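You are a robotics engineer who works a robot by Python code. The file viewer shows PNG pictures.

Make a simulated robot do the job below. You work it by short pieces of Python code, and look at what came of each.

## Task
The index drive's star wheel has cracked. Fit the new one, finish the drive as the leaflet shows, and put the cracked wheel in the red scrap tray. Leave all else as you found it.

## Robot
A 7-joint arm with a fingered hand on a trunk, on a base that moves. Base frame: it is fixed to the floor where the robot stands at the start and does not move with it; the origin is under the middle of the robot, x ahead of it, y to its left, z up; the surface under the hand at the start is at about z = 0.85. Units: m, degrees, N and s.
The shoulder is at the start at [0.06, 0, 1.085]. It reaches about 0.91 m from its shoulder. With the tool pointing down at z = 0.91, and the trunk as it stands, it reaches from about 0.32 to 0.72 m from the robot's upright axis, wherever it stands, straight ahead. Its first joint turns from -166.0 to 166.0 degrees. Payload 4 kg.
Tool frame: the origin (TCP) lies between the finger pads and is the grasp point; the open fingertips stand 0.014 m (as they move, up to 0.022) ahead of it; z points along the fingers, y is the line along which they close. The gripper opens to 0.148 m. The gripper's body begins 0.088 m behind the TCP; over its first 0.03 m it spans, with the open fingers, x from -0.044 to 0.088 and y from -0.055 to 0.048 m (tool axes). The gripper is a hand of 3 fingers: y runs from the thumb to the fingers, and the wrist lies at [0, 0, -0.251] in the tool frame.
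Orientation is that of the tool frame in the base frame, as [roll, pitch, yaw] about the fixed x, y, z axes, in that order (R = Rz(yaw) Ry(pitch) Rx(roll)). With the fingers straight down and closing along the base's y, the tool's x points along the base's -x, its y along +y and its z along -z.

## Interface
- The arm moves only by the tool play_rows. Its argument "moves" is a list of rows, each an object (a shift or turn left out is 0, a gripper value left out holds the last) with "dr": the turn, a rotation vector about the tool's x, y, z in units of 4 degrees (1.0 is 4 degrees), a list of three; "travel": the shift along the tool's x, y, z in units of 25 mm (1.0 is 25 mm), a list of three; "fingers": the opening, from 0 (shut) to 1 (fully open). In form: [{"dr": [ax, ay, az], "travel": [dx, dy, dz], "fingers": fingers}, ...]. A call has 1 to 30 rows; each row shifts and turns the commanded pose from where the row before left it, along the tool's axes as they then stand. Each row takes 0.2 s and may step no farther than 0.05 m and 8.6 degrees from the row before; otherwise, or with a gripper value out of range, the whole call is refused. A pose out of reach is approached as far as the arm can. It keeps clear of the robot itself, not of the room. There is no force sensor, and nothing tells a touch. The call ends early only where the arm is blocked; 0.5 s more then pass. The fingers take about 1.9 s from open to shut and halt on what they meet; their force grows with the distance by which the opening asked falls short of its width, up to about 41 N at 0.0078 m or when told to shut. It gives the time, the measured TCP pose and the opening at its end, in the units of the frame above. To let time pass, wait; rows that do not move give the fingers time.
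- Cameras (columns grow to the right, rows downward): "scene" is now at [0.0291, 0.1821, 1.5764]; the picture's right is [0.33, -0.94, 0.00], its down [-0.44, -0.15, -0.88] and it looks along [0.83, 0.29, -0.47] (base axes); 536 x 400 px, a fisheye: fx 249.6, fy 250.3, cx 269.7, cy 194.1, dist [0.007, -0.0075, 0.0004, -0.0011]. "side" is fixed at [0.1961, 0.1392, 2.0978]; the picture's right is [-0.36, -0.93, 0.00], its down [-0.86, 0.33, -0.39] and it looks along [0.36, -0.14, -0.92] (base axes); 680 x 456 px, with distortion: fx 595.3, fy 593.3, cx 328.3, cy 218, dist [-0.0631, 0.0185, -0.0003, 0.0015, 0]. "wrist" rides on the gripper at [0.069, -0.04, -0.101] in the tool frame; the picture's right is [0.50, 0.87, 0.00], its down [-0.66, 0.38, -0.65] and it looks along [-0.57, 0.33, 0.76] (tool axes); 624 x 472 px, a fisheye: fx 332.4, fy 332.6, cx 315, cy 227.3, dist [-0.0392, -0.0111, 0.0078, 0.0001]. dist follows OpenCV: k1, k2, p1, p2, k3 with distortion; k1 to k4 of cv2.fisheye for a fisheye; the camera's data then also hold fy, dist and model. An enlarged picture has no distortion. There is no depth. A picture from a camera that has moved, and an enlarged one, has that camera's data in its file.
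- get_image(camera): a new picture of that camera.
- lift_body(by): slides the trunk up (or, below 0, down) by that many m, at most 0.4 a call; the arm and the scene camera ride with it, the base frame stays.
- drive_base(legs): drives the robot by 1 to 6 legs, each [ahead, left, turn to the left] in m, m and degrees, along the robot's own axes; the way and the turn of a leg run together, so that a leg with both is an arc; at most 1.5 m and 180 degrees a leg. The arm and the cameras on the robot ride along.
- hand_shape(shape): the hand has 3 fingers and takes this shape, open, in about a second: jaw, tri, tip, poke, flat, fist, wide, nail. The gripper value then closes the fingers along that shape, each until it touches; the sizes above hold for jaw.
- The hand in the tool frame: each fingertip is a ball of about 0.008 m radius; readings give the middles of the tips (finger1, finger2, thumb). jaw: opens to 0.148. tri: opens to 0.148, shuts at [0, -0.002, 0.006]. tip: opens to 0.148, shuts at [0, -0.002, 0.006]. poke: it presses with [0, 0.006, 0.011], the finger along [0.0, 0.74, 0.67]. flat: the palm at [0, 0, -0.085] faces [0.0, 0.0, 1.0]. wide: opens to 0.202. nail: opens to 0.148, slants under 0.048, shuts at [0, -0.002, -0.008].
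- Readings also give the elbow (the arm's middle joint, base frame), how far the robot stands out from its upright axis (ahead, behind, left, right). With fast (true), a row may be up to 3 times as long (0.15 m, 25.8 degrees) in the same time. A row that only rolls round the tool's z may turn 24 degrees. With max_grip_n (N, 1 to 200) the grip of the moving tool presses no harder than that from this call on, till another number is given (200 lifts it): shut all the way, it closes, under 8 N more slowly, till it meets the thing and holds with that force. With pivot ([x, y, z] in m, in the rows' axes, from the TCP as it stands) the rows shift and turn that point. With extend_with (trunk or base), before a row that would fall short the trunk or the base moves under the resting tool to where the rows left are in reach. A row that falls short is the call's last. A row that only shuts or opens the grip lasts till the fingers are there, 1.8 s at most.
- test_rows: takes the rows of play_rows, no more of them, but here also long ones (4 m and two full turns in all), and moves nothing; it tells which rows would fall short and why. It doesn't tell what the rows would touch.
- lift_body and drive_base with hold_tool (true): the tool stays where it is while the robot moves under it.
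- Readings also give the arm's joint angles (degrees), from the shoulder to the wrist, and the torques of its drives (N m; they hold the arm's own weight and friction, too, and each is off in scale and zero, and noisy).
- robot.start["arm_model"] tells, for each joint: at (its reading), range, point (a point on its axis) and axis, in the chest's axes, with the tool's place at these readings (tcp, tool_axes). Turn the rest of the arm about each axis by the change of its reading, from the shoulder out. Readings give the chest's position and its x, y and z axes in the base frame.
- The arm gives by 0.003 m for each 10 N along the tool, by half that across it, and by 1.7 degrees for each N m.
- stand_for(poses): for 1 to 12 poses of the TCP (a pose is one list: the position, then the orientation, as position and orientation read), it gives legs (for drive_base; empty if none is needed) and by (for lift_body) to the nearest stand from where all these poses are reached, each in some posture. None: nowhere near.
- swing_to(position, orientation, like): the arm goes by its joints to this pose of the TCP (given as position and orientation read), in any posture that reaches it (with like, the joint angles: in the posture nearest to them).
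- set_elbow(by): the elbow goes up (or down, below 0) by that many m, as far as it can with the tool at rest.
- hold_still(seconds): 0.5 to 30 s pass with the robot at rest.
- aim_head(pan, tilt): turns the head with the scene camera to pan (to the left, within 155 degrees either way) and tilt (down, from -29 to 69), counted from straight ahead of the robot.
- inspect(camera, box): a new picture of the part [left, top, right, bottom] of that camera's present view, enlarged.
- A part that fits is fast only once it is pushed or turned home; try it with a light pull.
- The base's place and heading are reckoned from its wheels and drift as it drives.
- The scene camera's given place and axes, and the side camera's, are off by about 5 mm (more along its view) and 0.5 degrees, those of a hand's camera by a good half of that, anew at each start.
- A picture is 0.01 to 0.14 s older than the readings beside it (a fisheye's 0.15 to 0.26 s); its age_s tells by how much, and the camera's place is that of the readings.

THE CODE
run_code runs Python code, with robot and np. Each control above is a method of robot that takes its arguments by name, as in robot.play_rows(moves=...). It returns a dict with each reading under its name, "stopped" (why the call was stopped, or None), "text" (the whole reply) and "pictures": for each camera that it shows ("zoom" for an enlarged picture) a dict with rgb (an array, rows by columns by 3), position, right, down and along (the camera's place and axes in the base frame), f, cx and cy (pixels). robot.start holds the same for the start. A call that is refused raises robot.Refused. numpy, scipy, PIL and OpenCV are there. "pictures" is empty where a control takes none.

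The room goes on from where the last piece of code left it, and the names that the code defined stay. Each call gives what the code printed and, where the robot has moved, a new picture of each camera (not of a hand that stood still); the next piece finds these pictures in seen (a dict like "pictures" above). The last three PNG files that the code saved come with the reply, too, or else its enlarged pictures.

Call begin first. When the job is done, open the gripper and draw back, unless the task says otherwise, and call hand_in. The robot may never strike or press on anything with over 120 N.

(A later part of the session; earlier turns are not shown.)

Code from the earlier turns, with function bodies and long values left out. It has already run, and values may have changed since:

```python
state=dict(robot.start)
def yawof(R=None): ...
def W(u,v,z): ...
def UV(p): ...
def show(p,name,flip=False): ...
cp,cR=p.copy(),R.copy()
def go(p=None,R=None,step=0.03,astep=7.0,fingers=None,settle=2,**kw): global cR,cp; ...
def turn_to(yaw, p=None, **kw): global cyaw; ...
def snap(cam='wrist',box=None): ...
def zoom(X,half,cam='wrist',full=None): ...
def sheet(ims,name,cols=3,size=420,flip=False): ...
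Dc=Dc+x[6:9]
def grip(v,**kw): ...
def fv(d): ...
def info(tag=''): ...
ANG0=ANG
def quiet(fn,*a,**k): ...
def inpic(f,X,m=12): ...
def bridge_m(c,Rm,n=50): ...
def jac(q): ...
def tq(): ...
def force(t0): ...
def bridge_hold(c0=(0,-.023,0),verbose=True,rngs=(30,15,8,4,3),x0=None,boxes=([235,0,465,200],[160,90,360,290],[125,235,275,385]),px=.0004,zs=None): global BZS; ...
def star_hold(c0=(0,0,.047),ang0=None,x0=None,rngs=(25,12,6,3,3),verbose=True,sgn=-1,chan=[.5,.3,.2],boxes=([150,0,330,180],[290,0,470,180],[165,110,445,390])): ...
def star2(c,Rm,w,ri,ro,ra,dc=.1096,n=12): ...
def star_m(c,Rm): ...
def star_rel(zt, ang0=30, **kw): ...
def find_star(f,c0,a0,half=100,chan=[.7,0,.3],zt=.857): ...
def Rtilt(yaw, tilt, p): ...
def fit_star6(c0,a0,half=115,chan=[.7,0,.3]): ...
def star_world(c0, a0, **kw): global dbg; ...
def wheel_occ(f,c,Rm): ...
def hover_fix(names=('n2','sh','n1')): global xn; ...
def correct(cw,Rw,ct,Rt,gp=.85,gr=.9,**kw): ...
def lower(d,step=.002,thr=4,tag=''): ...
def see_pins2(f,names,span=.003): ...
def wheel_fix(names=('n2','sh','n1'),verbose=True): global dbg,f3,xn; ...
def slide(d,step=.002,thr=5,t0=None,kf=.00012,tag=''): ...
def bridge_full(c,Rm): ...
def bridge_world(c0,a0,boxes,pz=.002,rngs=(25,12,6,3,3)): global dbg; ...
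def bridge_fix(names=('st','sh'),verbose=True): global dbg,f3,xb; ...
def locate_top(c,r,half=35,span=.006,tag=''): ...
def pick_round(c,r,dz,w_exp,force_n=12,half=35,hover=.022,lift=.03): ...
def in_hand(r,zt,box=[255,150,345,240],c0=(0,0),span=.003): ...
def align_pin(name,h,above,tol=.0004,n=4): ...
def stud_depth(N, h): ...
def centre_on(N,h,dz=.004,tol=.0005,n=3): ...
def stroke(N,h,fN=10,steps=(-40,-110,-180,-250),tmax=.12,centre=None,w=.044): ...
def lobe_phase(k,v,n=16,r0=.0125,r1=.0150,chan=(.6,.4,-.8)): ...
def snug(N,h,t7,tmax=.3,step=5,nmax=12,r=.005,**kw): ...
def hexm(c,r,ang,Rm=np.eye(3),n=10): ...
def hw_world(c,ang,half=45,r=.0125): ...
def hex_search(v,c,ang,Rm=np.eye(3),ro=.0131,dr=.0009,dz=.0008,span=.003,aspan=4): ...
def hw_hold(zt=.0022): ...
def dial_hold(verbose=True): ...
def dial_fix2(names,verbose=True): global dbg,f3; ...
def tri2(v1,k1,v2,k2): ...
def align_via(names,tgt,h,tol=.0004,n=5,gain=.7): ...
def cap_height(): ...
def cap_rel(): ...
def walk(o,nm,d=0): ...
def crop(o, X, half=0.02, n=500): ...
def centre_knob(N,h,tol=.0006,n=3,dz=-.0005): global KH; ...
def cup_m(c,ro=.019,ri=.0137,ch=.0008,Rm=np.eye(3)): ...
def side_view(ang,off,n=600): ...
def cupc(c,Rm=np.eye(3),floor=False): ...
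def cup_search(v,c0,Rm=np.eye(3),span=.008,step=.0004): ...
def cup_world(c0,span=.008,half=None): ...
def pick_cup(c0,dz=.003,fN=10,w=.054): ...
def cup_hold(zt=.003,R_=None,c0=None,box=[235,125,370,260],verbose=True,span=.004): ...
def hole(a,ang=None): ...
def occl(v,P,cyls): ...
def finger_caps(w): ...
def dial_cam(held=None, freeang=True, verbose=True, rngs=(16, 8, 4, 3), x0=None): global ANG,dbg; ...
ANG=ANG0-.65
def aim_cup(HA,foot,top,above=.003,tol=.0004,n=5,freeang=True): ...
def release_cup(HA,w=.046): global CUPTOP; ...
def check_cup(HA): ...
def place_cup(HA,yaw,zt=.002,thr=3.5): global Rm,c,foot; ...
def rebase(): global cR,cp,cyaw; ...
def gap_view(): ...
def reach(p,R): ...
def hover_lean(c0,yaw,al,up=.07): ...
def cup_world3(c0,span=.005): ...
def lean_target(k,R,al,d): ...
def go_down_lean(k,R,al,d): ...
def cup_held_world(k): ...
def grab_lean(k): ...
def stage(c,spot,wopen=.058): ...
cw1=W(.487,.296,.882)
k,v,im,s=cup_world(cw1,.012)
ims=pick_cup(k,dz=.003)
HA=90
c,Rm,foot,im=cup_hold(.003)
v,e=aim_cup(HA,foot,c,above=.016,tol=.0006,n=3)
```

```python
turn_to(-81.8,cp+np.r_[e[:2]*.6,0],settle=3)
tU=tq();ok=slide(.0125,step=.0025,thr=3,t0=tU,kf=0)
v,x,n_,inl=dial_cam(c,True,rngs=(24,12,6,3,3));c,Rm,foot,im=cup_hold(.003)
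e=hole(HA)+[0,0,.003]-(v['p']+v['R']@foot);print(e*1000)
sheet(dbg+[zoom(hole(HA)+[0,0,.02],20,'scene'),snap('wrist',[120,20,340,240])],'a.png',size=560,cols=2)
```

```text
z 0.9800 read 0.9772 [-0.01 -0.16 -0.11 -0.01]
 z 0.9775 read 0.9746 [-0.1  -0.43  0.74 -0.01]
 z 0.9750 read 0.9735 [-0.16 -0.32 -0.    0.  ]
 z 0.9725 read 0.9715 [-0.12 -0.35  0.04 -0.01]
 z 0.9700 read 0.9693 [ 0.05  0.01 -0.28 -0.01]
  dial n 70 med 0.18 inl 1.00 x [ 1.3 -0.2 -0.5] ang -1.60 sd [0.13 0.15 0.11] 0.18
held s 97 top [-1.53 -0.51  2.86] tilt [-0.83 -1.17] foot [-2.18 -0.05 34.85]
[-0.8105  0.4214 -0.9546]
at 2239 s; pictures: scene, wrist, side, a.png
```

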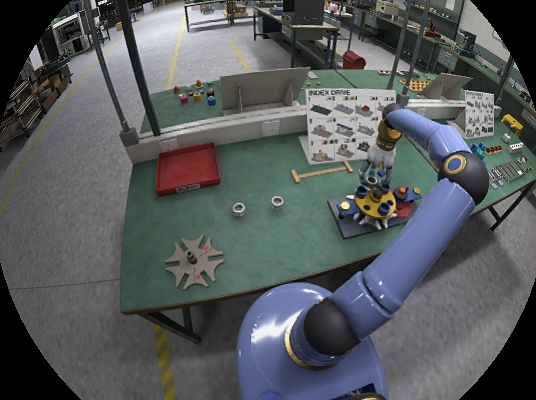

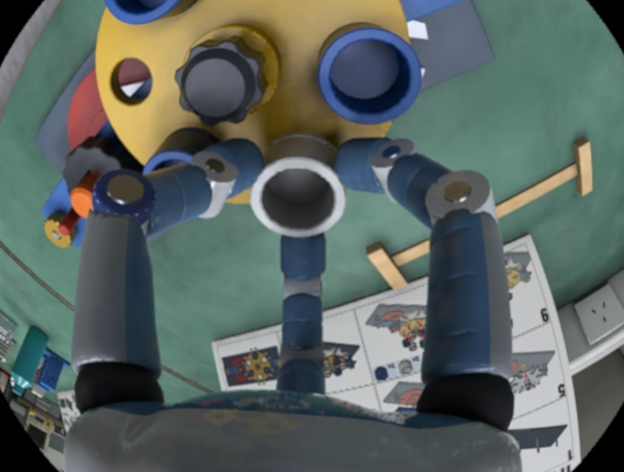

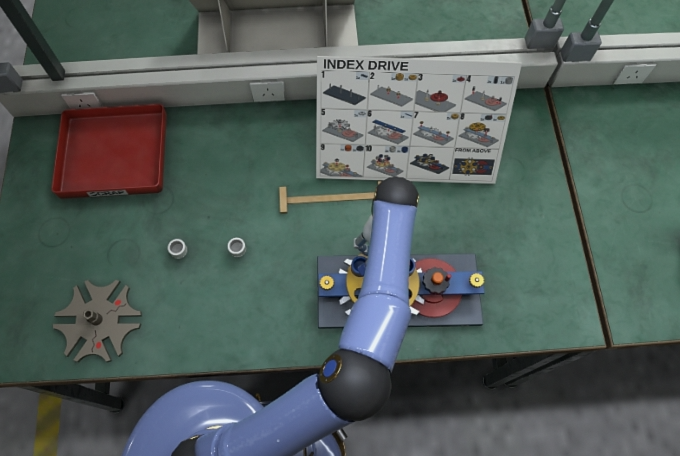

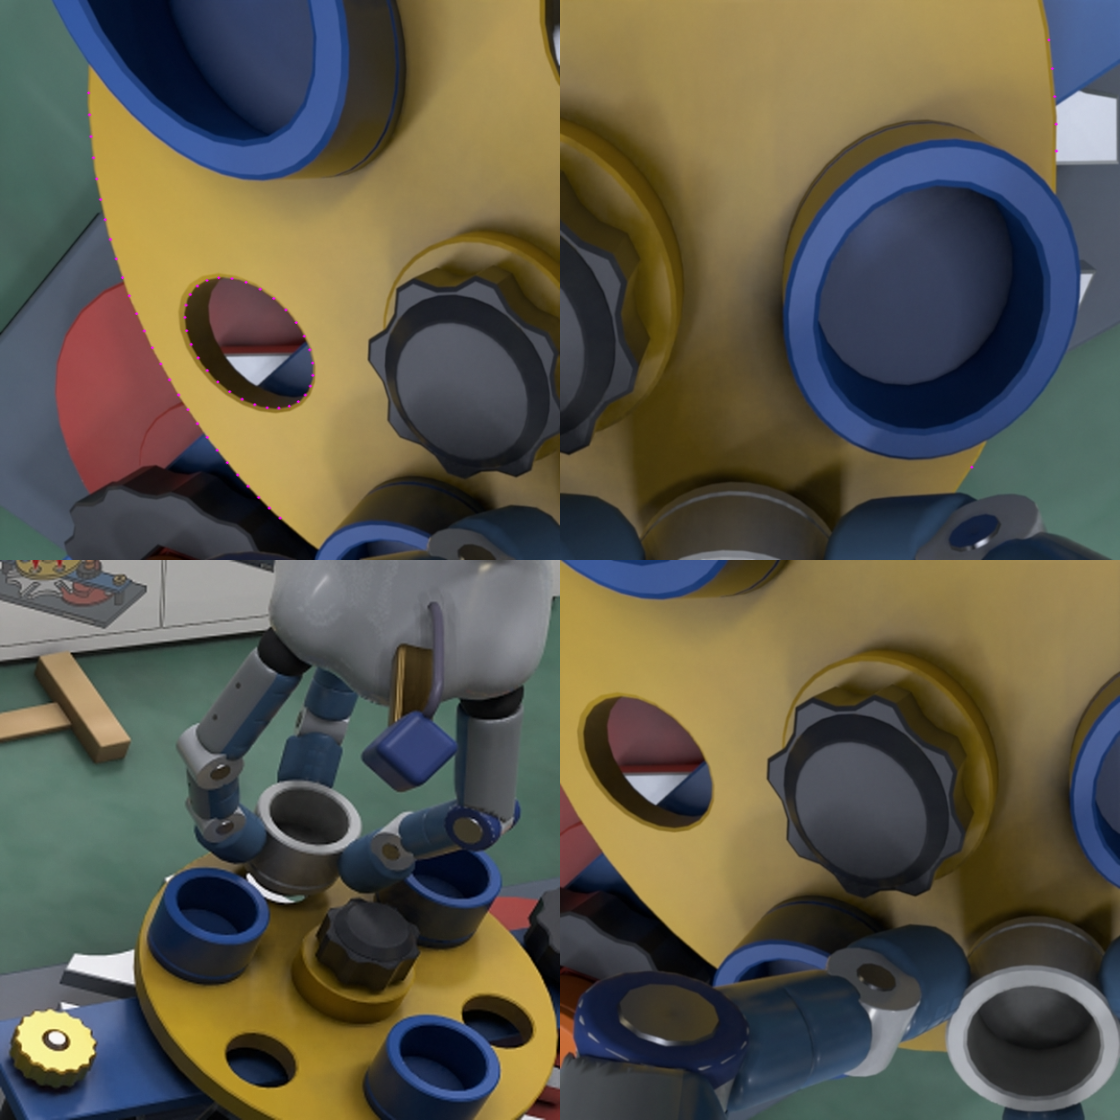

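```python
def aim_cup(HA,foot,top,above=.003,tol=.0004,n=5,freeang=True,nmin=40):
    for i in range(n+1):
        v,x,n_,inl=dial_cam(top,freeang,rngs=(24,12,6,3,3));assert n_>nmin and inl>.6,'dial fit'
        e=hole(HA)+[0,0,above]-(v['p']+v['R']@foot);print(' e',(e*1000).round(2),'tilt',np.degrees(v['R'][:2,2]).round(2))
        assert np.linalg.norm(e[:2])<.008
        if (np.linalg.norm(e[:2])<tol and abs(e[2])<.0015) or i==n: break
        go(cp+np.r_[e[:2]*(.9 if np.linalg.norm(e[:2])>.0015 else .65),e[2]*(1 if abs(e[2])>.003 else .5)],step=.008,settle=3)
    return v,e
foot=np.array([-.0018,-.0003,.035])
v,e=aim_cup(HA,foot,c,above=.003,tol=.0005)
assert np.linalg.norm(e[:2])<.001
z0=cp[2]-(.003-e[2]);tU=tq();ok=slide(.016,step=.0013,thr=3.5,t0=tU);dep=z0-cp[2];print('depth %.1f'%(dep*1000))
c2,Rm2,foot2,im=cup_hold(.003)
v,x,n_,inl=dial_cam(c2,True,rngs=(24,12,6,3,3));print('top',v['p']+v['R']@c2-hole(HA))
sheet([im,zoom(hole(HA)+[0,0,.015],20,'scene'),snap('wrist',[120,20,340,240]),snap('wrist',[260,20,480,240])],'a.png',size=560,cols=2)
```

```text
dial n 70 med 0.17 inl 1.00 x [ 1.3 -0.2 -0.5] ang -1.59 sd [0.13 0.15 0.11] 0.18
 e [-0.5   0.09 -0.8 ] tilt [-0.17  0.21]
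  dial n 70 med 0.20 inl 1.00 x [ 0.6  0.2 -0.8] ang -1.58 sd [0.13 0.15 0.11] 0.18
 e [ 0.18 -0.23 -0.53] tilt [-0.18  0.21]
 z 0.9683 read 0.9689 [-0.19 -0.34  0.96 -0.  ]
 z 0.9670 read 0.9661 [-0.03  0.15 -0.17  0.03]
 z 0.9657 read 0.9644 [ 0.06  0.62  0.67 -0.  ]
 z 0.9644 read 0.9637 [ 0.11  1.1   0.87 -0.01]
 z 0.9631 read 0.9624 [ 0.03  0.85 -0.18  0.01]
 z 0.9618 read 0.9609 [-0.02  0.53  0.02 -0.  ]
 z 0.9605 read 0.9596 [ 0.3   2.13 -0.1   0.01]
 z 0.9592 read 0.9572 [-0.01  0.01  0.34  0.01]
 z 0.9579 read 0.9566 [ 0.15  0.69  2.4  -0.  ]
 z 0.9566 read 0.9557 [ 0.35  1.59  3.1  -0.  ]
 z 0.9553 read 0.9552 [ 0.32  1.53  5.06 -0.  ]
contact
depth 10.8
held s 96 top [-1.9   0.63  2.24] tilt [1.57 0.29] foot [-1.74 -0.25 34.22]
  dial n 74 med 0.18 inl 0.97 x [-0.  -0.4  1.8] ang -0.99 sd [0.34 0.16 0.28] 0.28
top [ 0.0001 -0.0014  0.0245]
at 2248 s; pictures: scene, wrist, side, a.png
```

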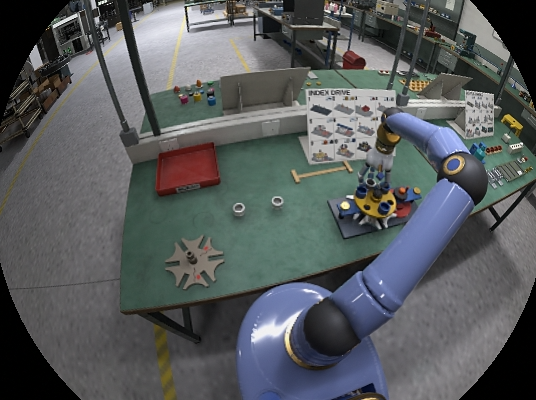

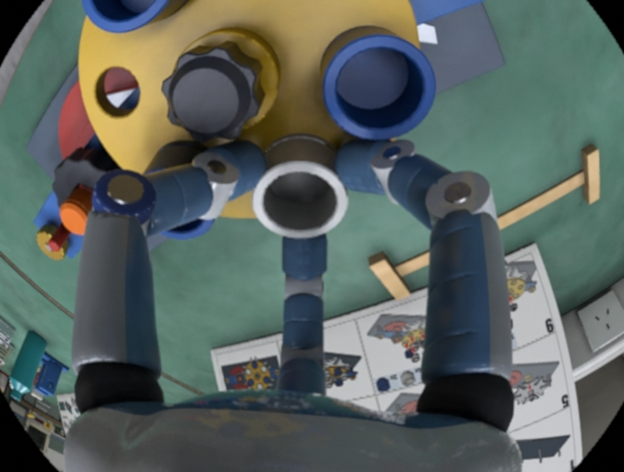

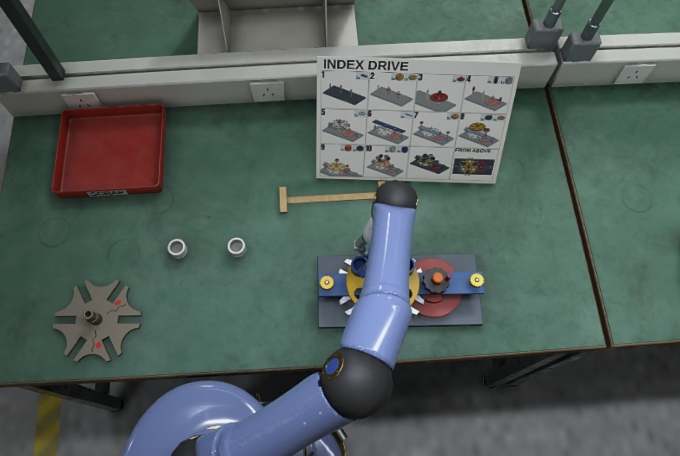

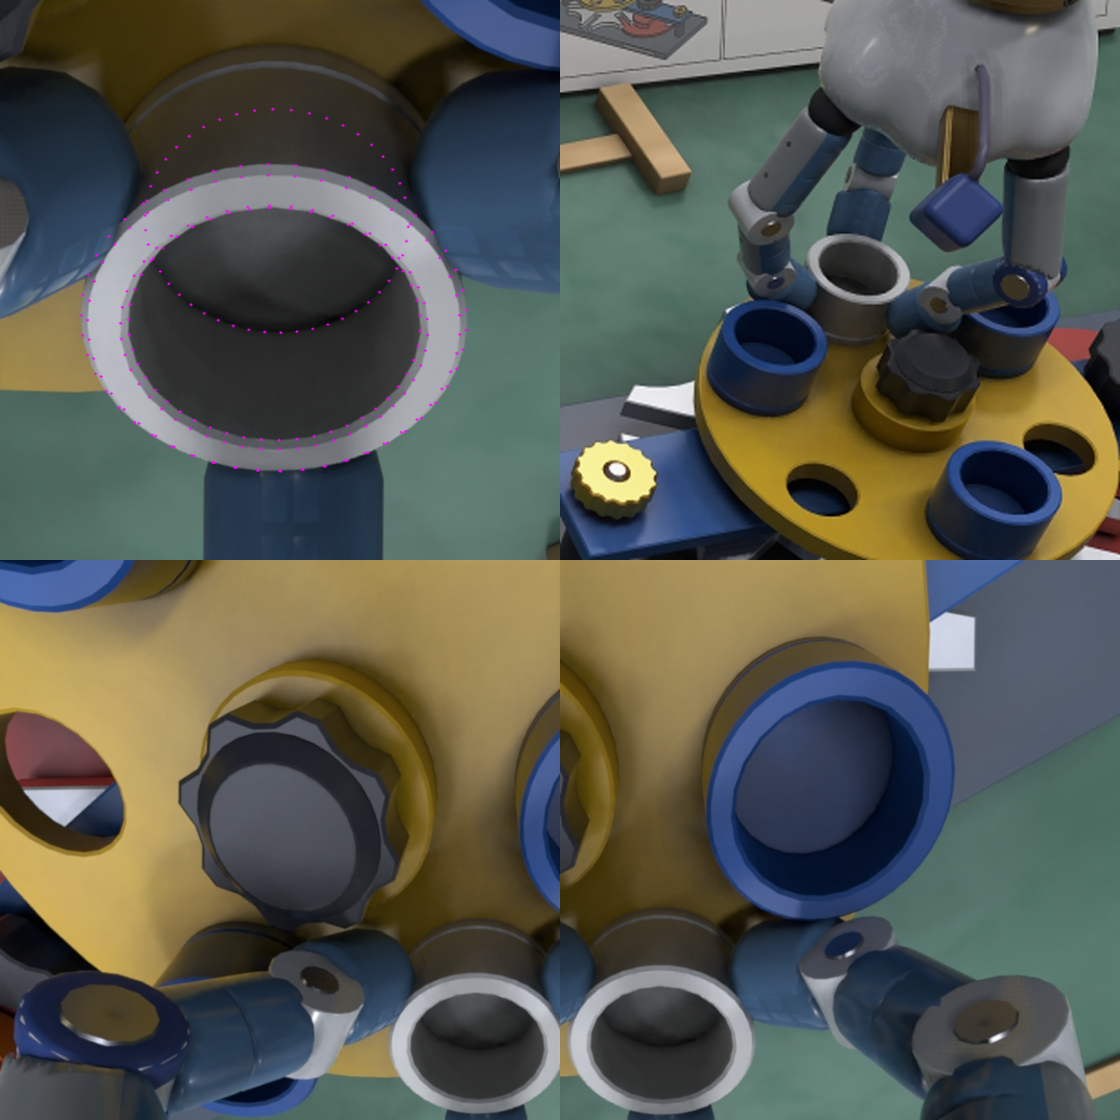

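```python
im=release_cup(HA,w=.044)
sheet([im,zoom(hole(HA)*.5+Dc*.5+[0,0,.015],20,'scene')],'a.png',size=620,cols=2)
```

```text
open [[0.0245, 0.0149, 0.0068], [-0.025, 0.0149, 0.0056], [0.0004, -0.0302, 0.006]]
 up [-0.02 -0.01  0.59 -0.  ]
  dial n 81 med 0.17 inl 1.00 x [ 1.1  0.6 -0.1] ang -1.42 sd [0.13 0.16 0.11] 0.16
 cup 90 score 100 off [ 0.4 -0.7  0.6] tilt [-0.   0.1]
at 2254 s; pictures: scene, wrist, side, a.png
```

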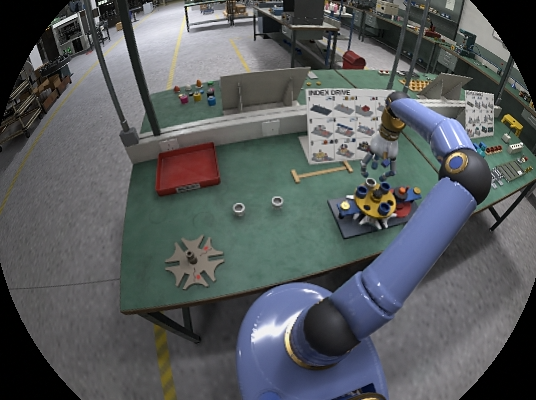

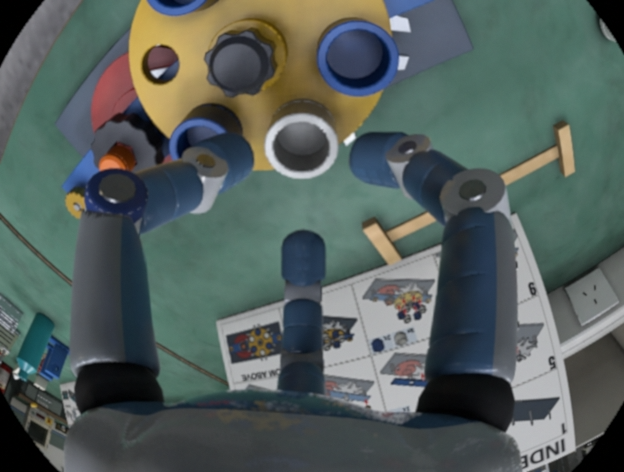

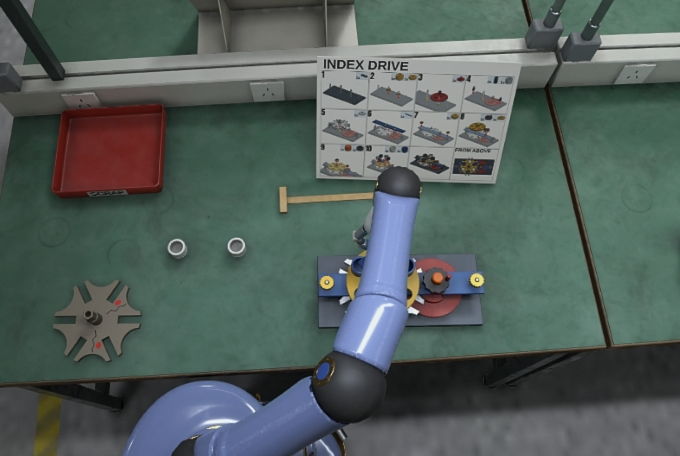

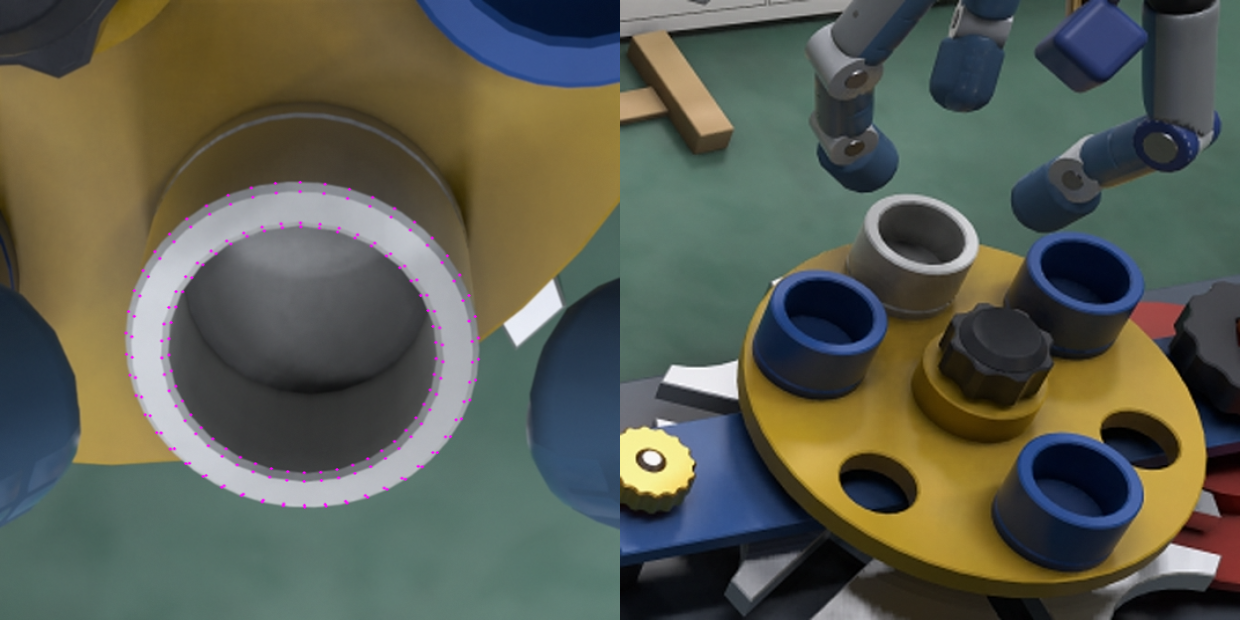

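```python
go(np.r_[cp[:2],1.03],step=.02,settle=0)
cw2=W(.603,.369,.882)
turn_to(-130,np.r_[cw2[:2],1.03]);grip(fv(.054));go(np.r_[cw2[:2],.96],step=.02);info()
k,v,im,s=cup_world(cw2,.012);print(k,UV(k),s)
ims=pick_cup(k,dz=.003)
go(np.r_[cp[:2],.96],step=.015)
c,Rm,foot,im=cup_hold(.003);sheet(ims+[im],'a.png');print(state['fingertips'])
```

```text
lag [1.  0.  1.4] dyaw 0.0 w 0.0521 tq [0.59, -19.59, 3.79, -6.29, 0.13, -0.11, -0.08] q7 42.7
[0.6854 0.1705 0.882 ] [0.6031 0.3677 0.882 ] 100.0
[0.6855 0.1705 0.882 ] [0.6031 0.3677 0.882 ] 100.0
 e [-0.  -2.3  0.6] s 100 tilt [-0.01  0.3 ]
 e [ 0.2  0.6 -0.2] s 100 tilt [-0.    0.26]
 at grip e [-0.   1.2 -0.5] free True
 at grip e [-0.8  0.4 -0.2] free True
 at grip e [-0.6  0.8 -0.2] free True
 width 0.0325 [[0.0209, 0.0121, 0.0062], [-0.0232, 0.0132, 0.0049], [0.0003, -0.022, 0.0055]]
 lifted 0.0325
held s 99 top [-1.76  2.4   2.41] tilt [-0.12 -0.15] foot [-1.84  2.46 34.41]
[[0.0209, 0.0121, 0.0062], [-0.0215, 0.0132, 0.0047], [0.0003, -0.022, 0.0055]]
at 2271 s; pictures: scene, wrist, side, a.png
```

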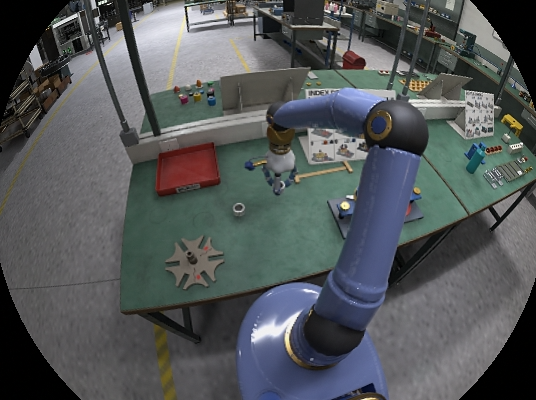

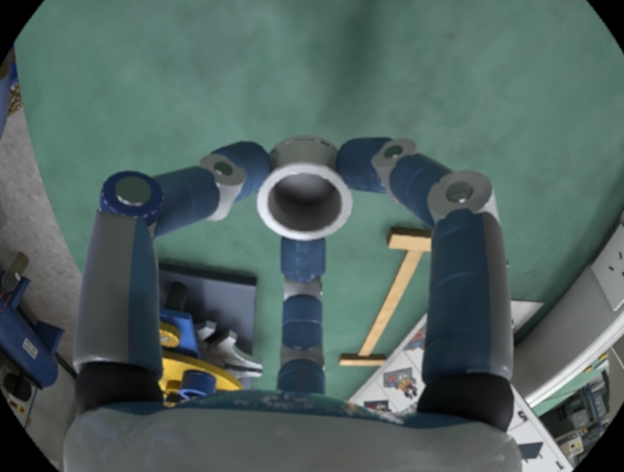

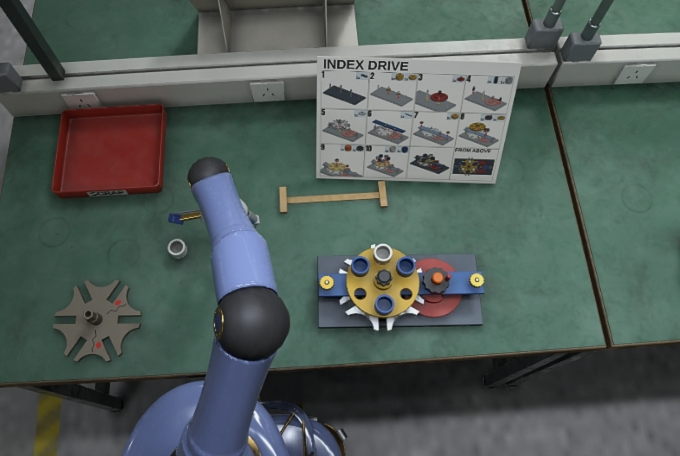

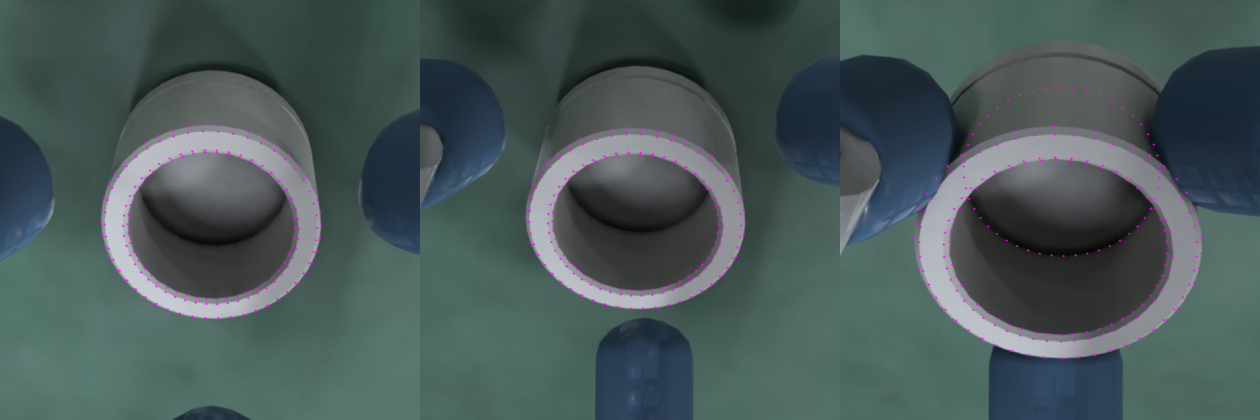

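```python
def regrip(k,bias=(.0012,-.0012),dz=.003):
    go(np.r_[cp[:2],k[2]+.012],step=.015,settle=1)
    t0=tq();quiet(slide,.016,step=.0015,thr=2.5,t0=t0,kf=0);print('down at',cp[2],state['position'][2])
    go(cp+[0,0,.0007],settle=1);grip(fv(.05))
    for i in range(4):
        k,v,im2,s=cup_world(k,.006);e=k+[0,0,dz]-v['R']@np.r_[bias,0]-v['p'];print(' at grip e',(e*1000).round(1))
        assert np.linalg.norm(e)<.007
        if np.linalg.norm(e)<.0007 or i==3: break
        go(cp+.7*e,settle=3)
    grip(0,max_grip_n=10);print(' width',state['grip_width'],state['fingertips'])
    go(cp+[0,0,.02],step=.005);print(' lifted',state['grip_width'])
    return k,cup_hold(.003)
k,(c,Rm,foot,im)=regrip(k);show(im,'a.png')
```

```text
down at 0.8805000000000005 0.8833
 at grip e [ 0.8 -4.5  1.9]
 at grip e [ 0.7 -0.7  1.7]
 at grip e [-0.1 -0.6  0.3]
 at grip e [-0.1 -0.6  0.3]
 width 0.0347 [[0.0192, 0.0117, 0.0061], [-0.0218, 0.0113, 0.0061], [-0.0005, -0.0261, 0.0059]]
 lifted 0.0356
held s 99 top [-1.69 -0.32  2.57] tilt [-0.22  0.31] foot [-1.52 -0.19 34.57]
at 2286 s; pictures: scene, wrist, side, a.png
```

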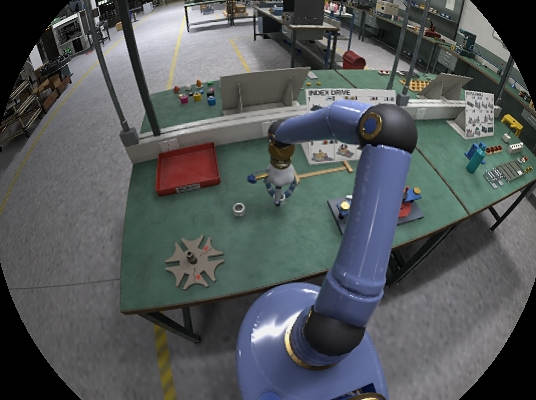

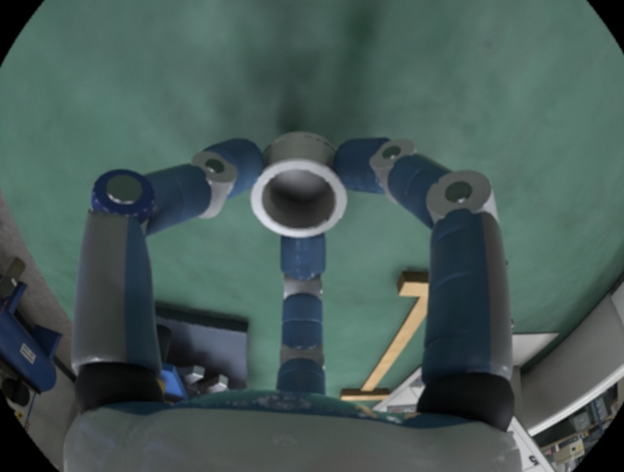

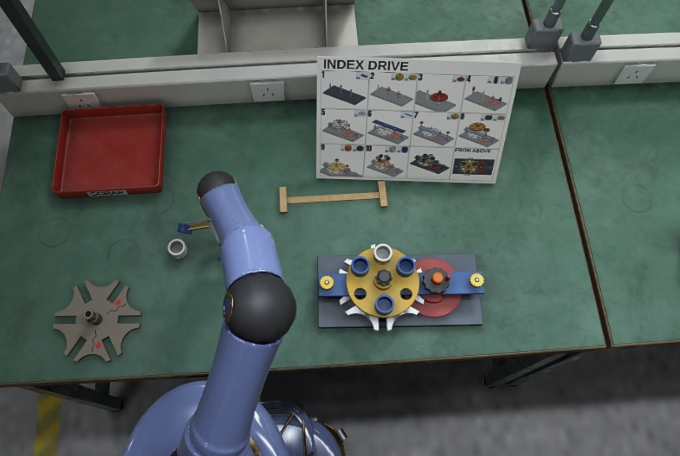

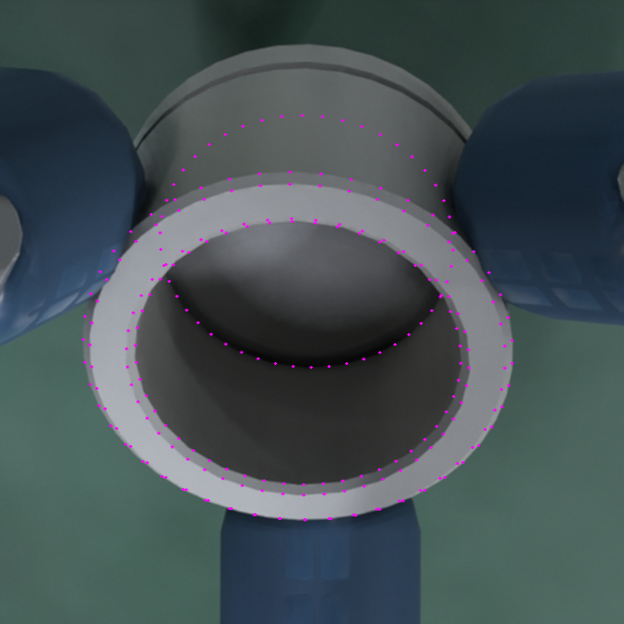

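```python
HA=330
go(np.r_[cp[:2],1.03],step=.02,settle=0);turn_to(-201.8,np.r_[hole(HA)[:2],1.03]);info()
c,Rm,foot,im=cup_hold(.003)
v,e=aim_cup(HA,foot,c,above=.03,tol=.003,n=1)
c,Rm,foot,im=cup_hold(.003)
v,e=aim_cup(HA,foot,c,above=.016,tol=.0008,n=3)
print('ANG',ANG-ANG0,yawof(v['R']))
sheet(dbg+[im,zoom(hole(HA)+[0,0,.02],22,'scene')],'a.png',size=560,cols=2)
```

```text
lag [-0.1 -0.8  0.3] dyaw 0.0 w 0.0351 tq [0.04, -20.96, 2.26, -7.81, 0.07, -0.08, -0.09] q7 55.8
held s 97 top [-1.43 -0.41  2.65] tilt [ 0.14 -0.45] foot [-1.68 -0.49 34.65]
  dial n 114 med 0.25 inl 0.97 x [2.2 2.9 0.9] ang -1.42 sd [0.15 0.15 0.11] 0.11
 e [ -0.17  -3.83 -36.23] tilt [0.11 0.28]
  dial n 89 med 0.25 inl 1.00 x [1.5 1.1 0.7] ang -1.46 sd [0.11 0.12 0.12] 0.12
 e [0.01 1.13 1.78] tilt [0.07 0.13]
held s 98 top [-1.81 -0.57  2.64] tilt [-0.26 -0.11] foot [-1.87 -0.42 34.64]
  dial n 91 med 0.26 inl 1.00 x [1.4 1.1 0.8] ang -1.41 sd [0.11 0.12 0.11] 0.12
 e [  0.26   1.14 -12.31] tilt [0.08 0.13]
  dial n 82 med 0.22 inl 1.00 x [1.3 0.8 0.4] ang -1.46 sd [0.1  0.12 0.12] 0.12
 e [0.74 1.17 0.55] tilt [0.05 0.13]
  dial n 83 med 0.22 inl 1.00 x [1.7 1.3 0. ] ang -1.41 sd [0.11 0.12 0.12] 0.12
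 e [ 0.04  0.46 -0.46] tilt [0.06 0.16]
ANG -1.413450421278295 158.30340301255163
at 2295 s; pictures: scene, wrist, side, a.png
```

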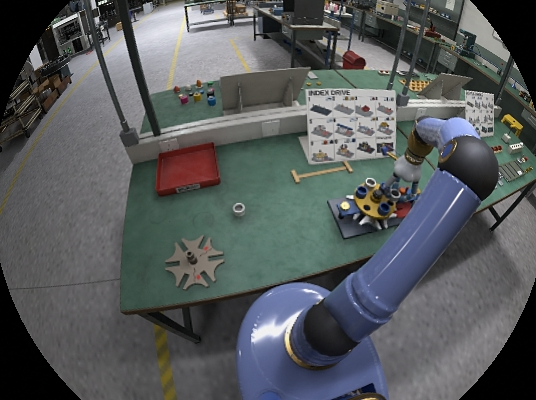

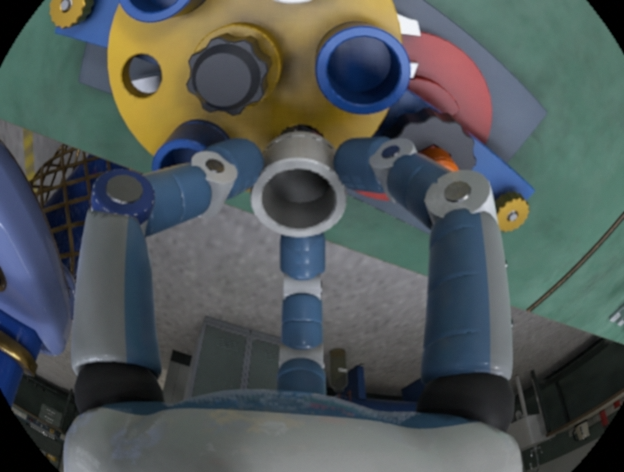

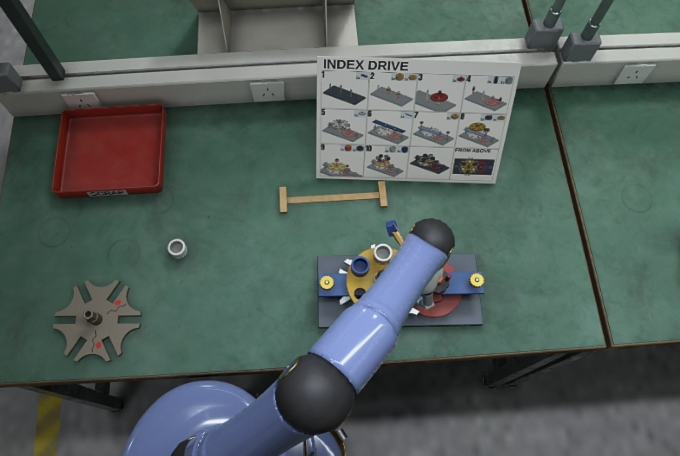

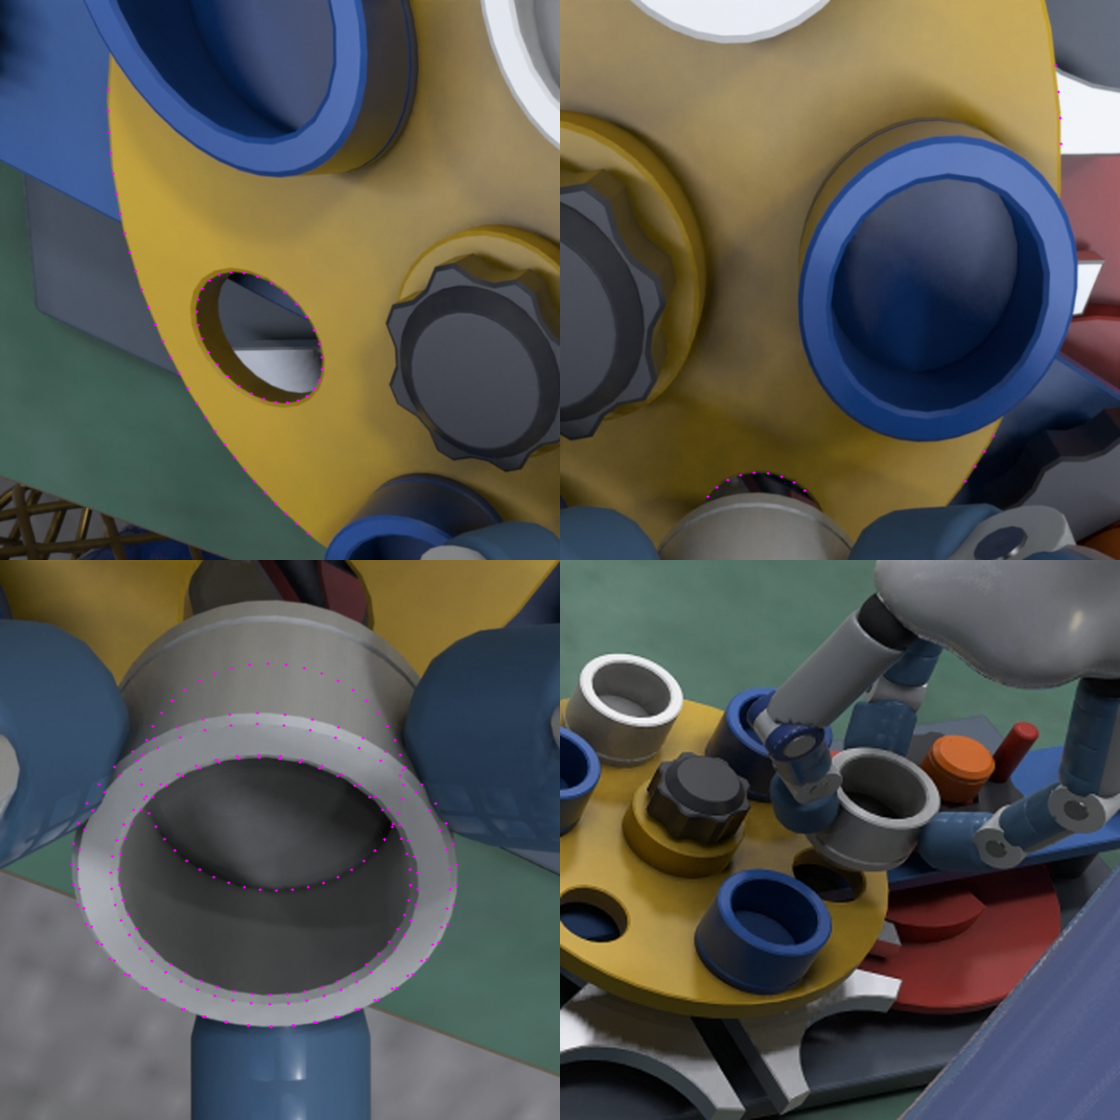

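```python
def finish_cup(HA,freeang=True,nmin=40):
    global c,Rm,foot
    tU=tq();ok=slide(.0125,step=.0025,thr=3,t0=tU,kf=0);assert ok
    f0=foot.copy();c,Rm,foot,im=cup_hold(.003);foot=(foot+f0)/2
    v,e=aim_cup(HA,foot,c,above=.003,tol=.0005,freeang=freeang,nmin=nmin)
    assert np.linalg.norm(e[:2])<.001
    z0=cp[2]-(.003-e[2]);tU=tq();ok=slide(.016,step=.0013,thr=3,t0=tU);dep=z0-cp[2];print('depth %.1f'%(dep*1000))
    c2,Rm2,foot2,im=cup_hold(.003)
    v,x,n_,inl=dial_cam(c2,freeang,rngs=(24,12,6,3,3));print('top',v['p']+v['R']@c2-hole(HA))
    sheet([im,zoom(hole(HA)+[0,0,.015],20,'scene'),snap('wrist',[120,20,340,240]),snap('wrist',[260,20,480,240])],'a.png',size=560,cols=2)
    return dep
dep=finish_cup(330)
```

```text
z 0.9792 read 0.9774 [ 0.01 -0.07 -0.07  0.  ]
 z 0.9767 read 0.9754 [-0.03  0.08 -0.54  0.01]
 z 0.9742 read 0.9726 [ 0.13  0.04 -0.5  -0.  ]
 z 0.9717 read 0.9705 [ 0.08  0.04 -0.34  0.01]
 z 0.9692 read 0.9688 [-0.05 -0.08 -0.34  0.01]
held s 97 top [-1.51 -0.38  2.65] tilt [-0.02 -0.65] foot [-1.87 -0.36 34.65]
  dial n 70 med 0.27 inl 1.00 x [0.9 1.2 0.1] ang -1.43 sd [0.16 0.12 0.12] 0.19
 e [ 0.4   0.03 -1.53] tilt [0.14 0.14]
  dial n 70 med 0.26 inl 1.00 x [0.9 1.3 0.1] ang -1.44 sd [0.16 0.12 0.12] 0.19
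 e [ 0.39  0.02 -1.57] tilt [0.14 0.14]
  dial n 69 med 0.26 inl 1.00 x [1.9 1.1 0.3] ang -1.44 sd [0.17 0.12 0.12] 0.20
 e [0.36 0.1  0.4 ] tilt [0.11 0.16]
 z 0.9664 read 0.9658 [ 0.1   0.15  0.45 -0.02]
 z 0.9651 read 0.9654 [ 0.07 -0.04  0.88 -0.01]
 z 0.9638 read 0.9635 [ 0.2  -0.37  2.31  0.03]
 z 0.9625 read 0.9645 [-0.21 -0.31  1.65  0.01]
 z 0.9612 read 0.9614 [-0.01 -0.01  0.07  0.  ]
 z 0.9599 read 0.9598 [-0.09 -0.13  0.56  0.01]
 z 0.9586 read 0.9575 [-0.   -0.09 -0.02  0.01]
 z 0.9573 read 0.9576 [ 0.09 -0.52  1.86 -0.01]
 z 0.9560 read 0.9569 [-0.33 -0.35  3.93  0.02]
contact
depth 9.1
held s 99 top [-1.8  -0.31  2.3 ] tilt [ 0.05 -0.02] foot [-1.82 -0.34 34.3 ]
  dial n 70 med 0.21 inl 0.99 x [1.8 1.5 0.7] ang -1.36 sd [0.16 0.24 0.26] 0.20
top [-0.0006  0.0002  0.0248]
at 2307 s; pictures: scene, wrist, side, a.png
```

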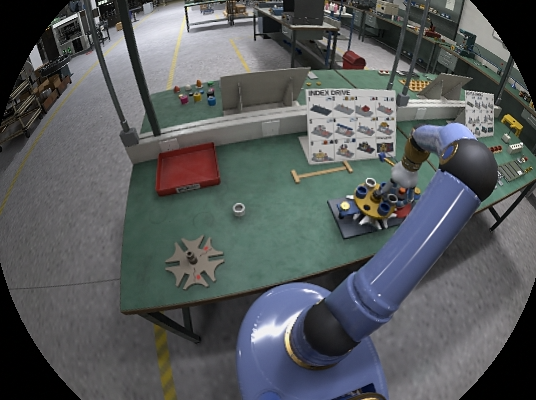

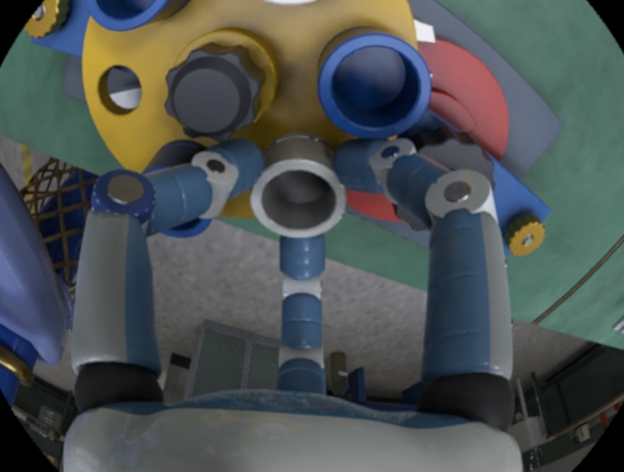

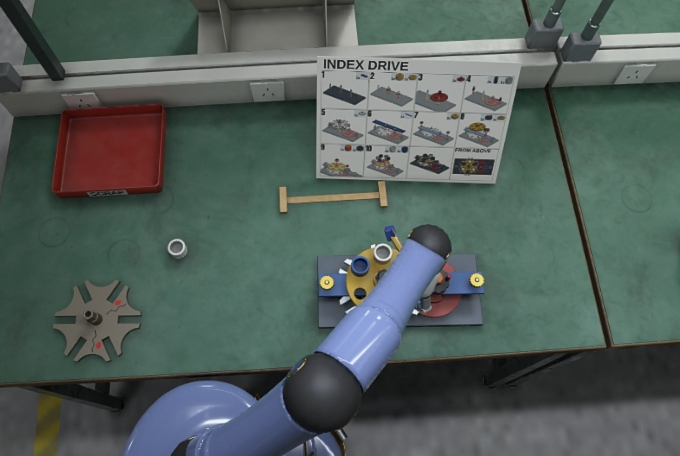

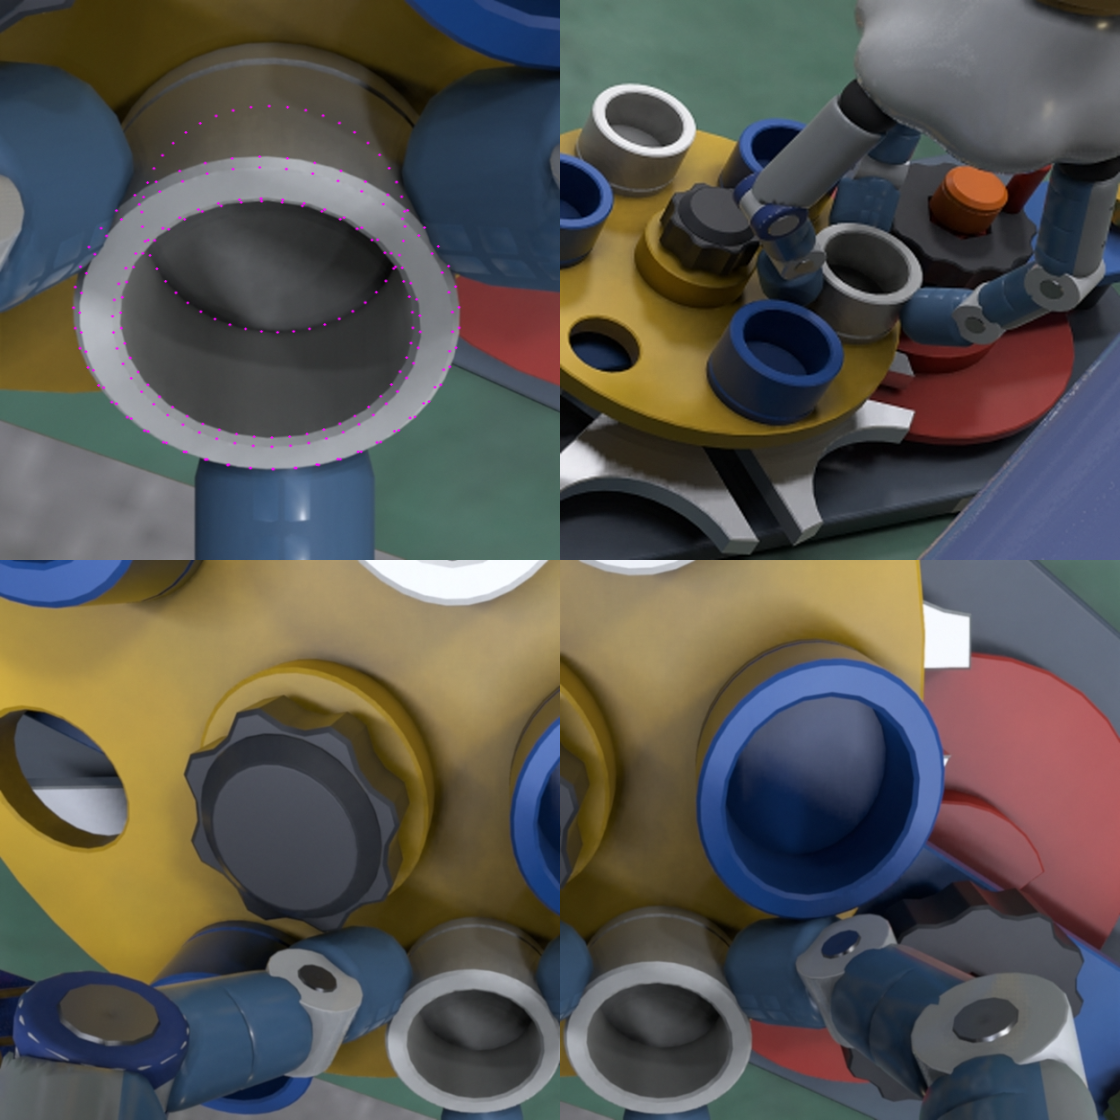

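```python
im=release_cup(330,w=.044)
z1=zoom(hole(330)*.5+Dc*.5+[0,0,.015],20,'scene')
go(np.r_[cp[:2],1.03],step=.02,settle=0)
cw3=W(.608,.500,.882)
turn_to(-60,np.r_[cw3[:2],1.03]);grip(fv(.054));go(np.r_[cw3[:2],.96],step=.02);info()
k,v,im2,s=cup_world(cw3,.012);print(k,UV(k),s)
sheet([im,z1,im2],'a.png',size=460,cols=3)
```

```text
open [[0.0265, 0.0155, 0.0056], [-0.0256, 0.0145, 0.0058], [0.0001, -0.0299, 0.005]]
 up [-0.13 -0.12  0.47  0.02]
  dial n 78 med 0.25 inl 1.00 x [1.  0.6 0.5] ang -1.69 sd [0.17 0.14 0.11] 0.16
 cup 330 score 100 off [-0.3  0.2  0.9] tilt [ 0.  -0.2]
 lag [ 2.7  0.1 -1.8] dyaw -0.2 w 0.0547 tq [0.13, -19.84, 4.71, -5.81, 0.08, -0.06, -0.05] q7 -3.6
[0.7287 0.296  0.882 ] [0.6069 0.5004 0.882 ] 100.0
at 2321 s; pictures: scene, wrist, side, a.png
```

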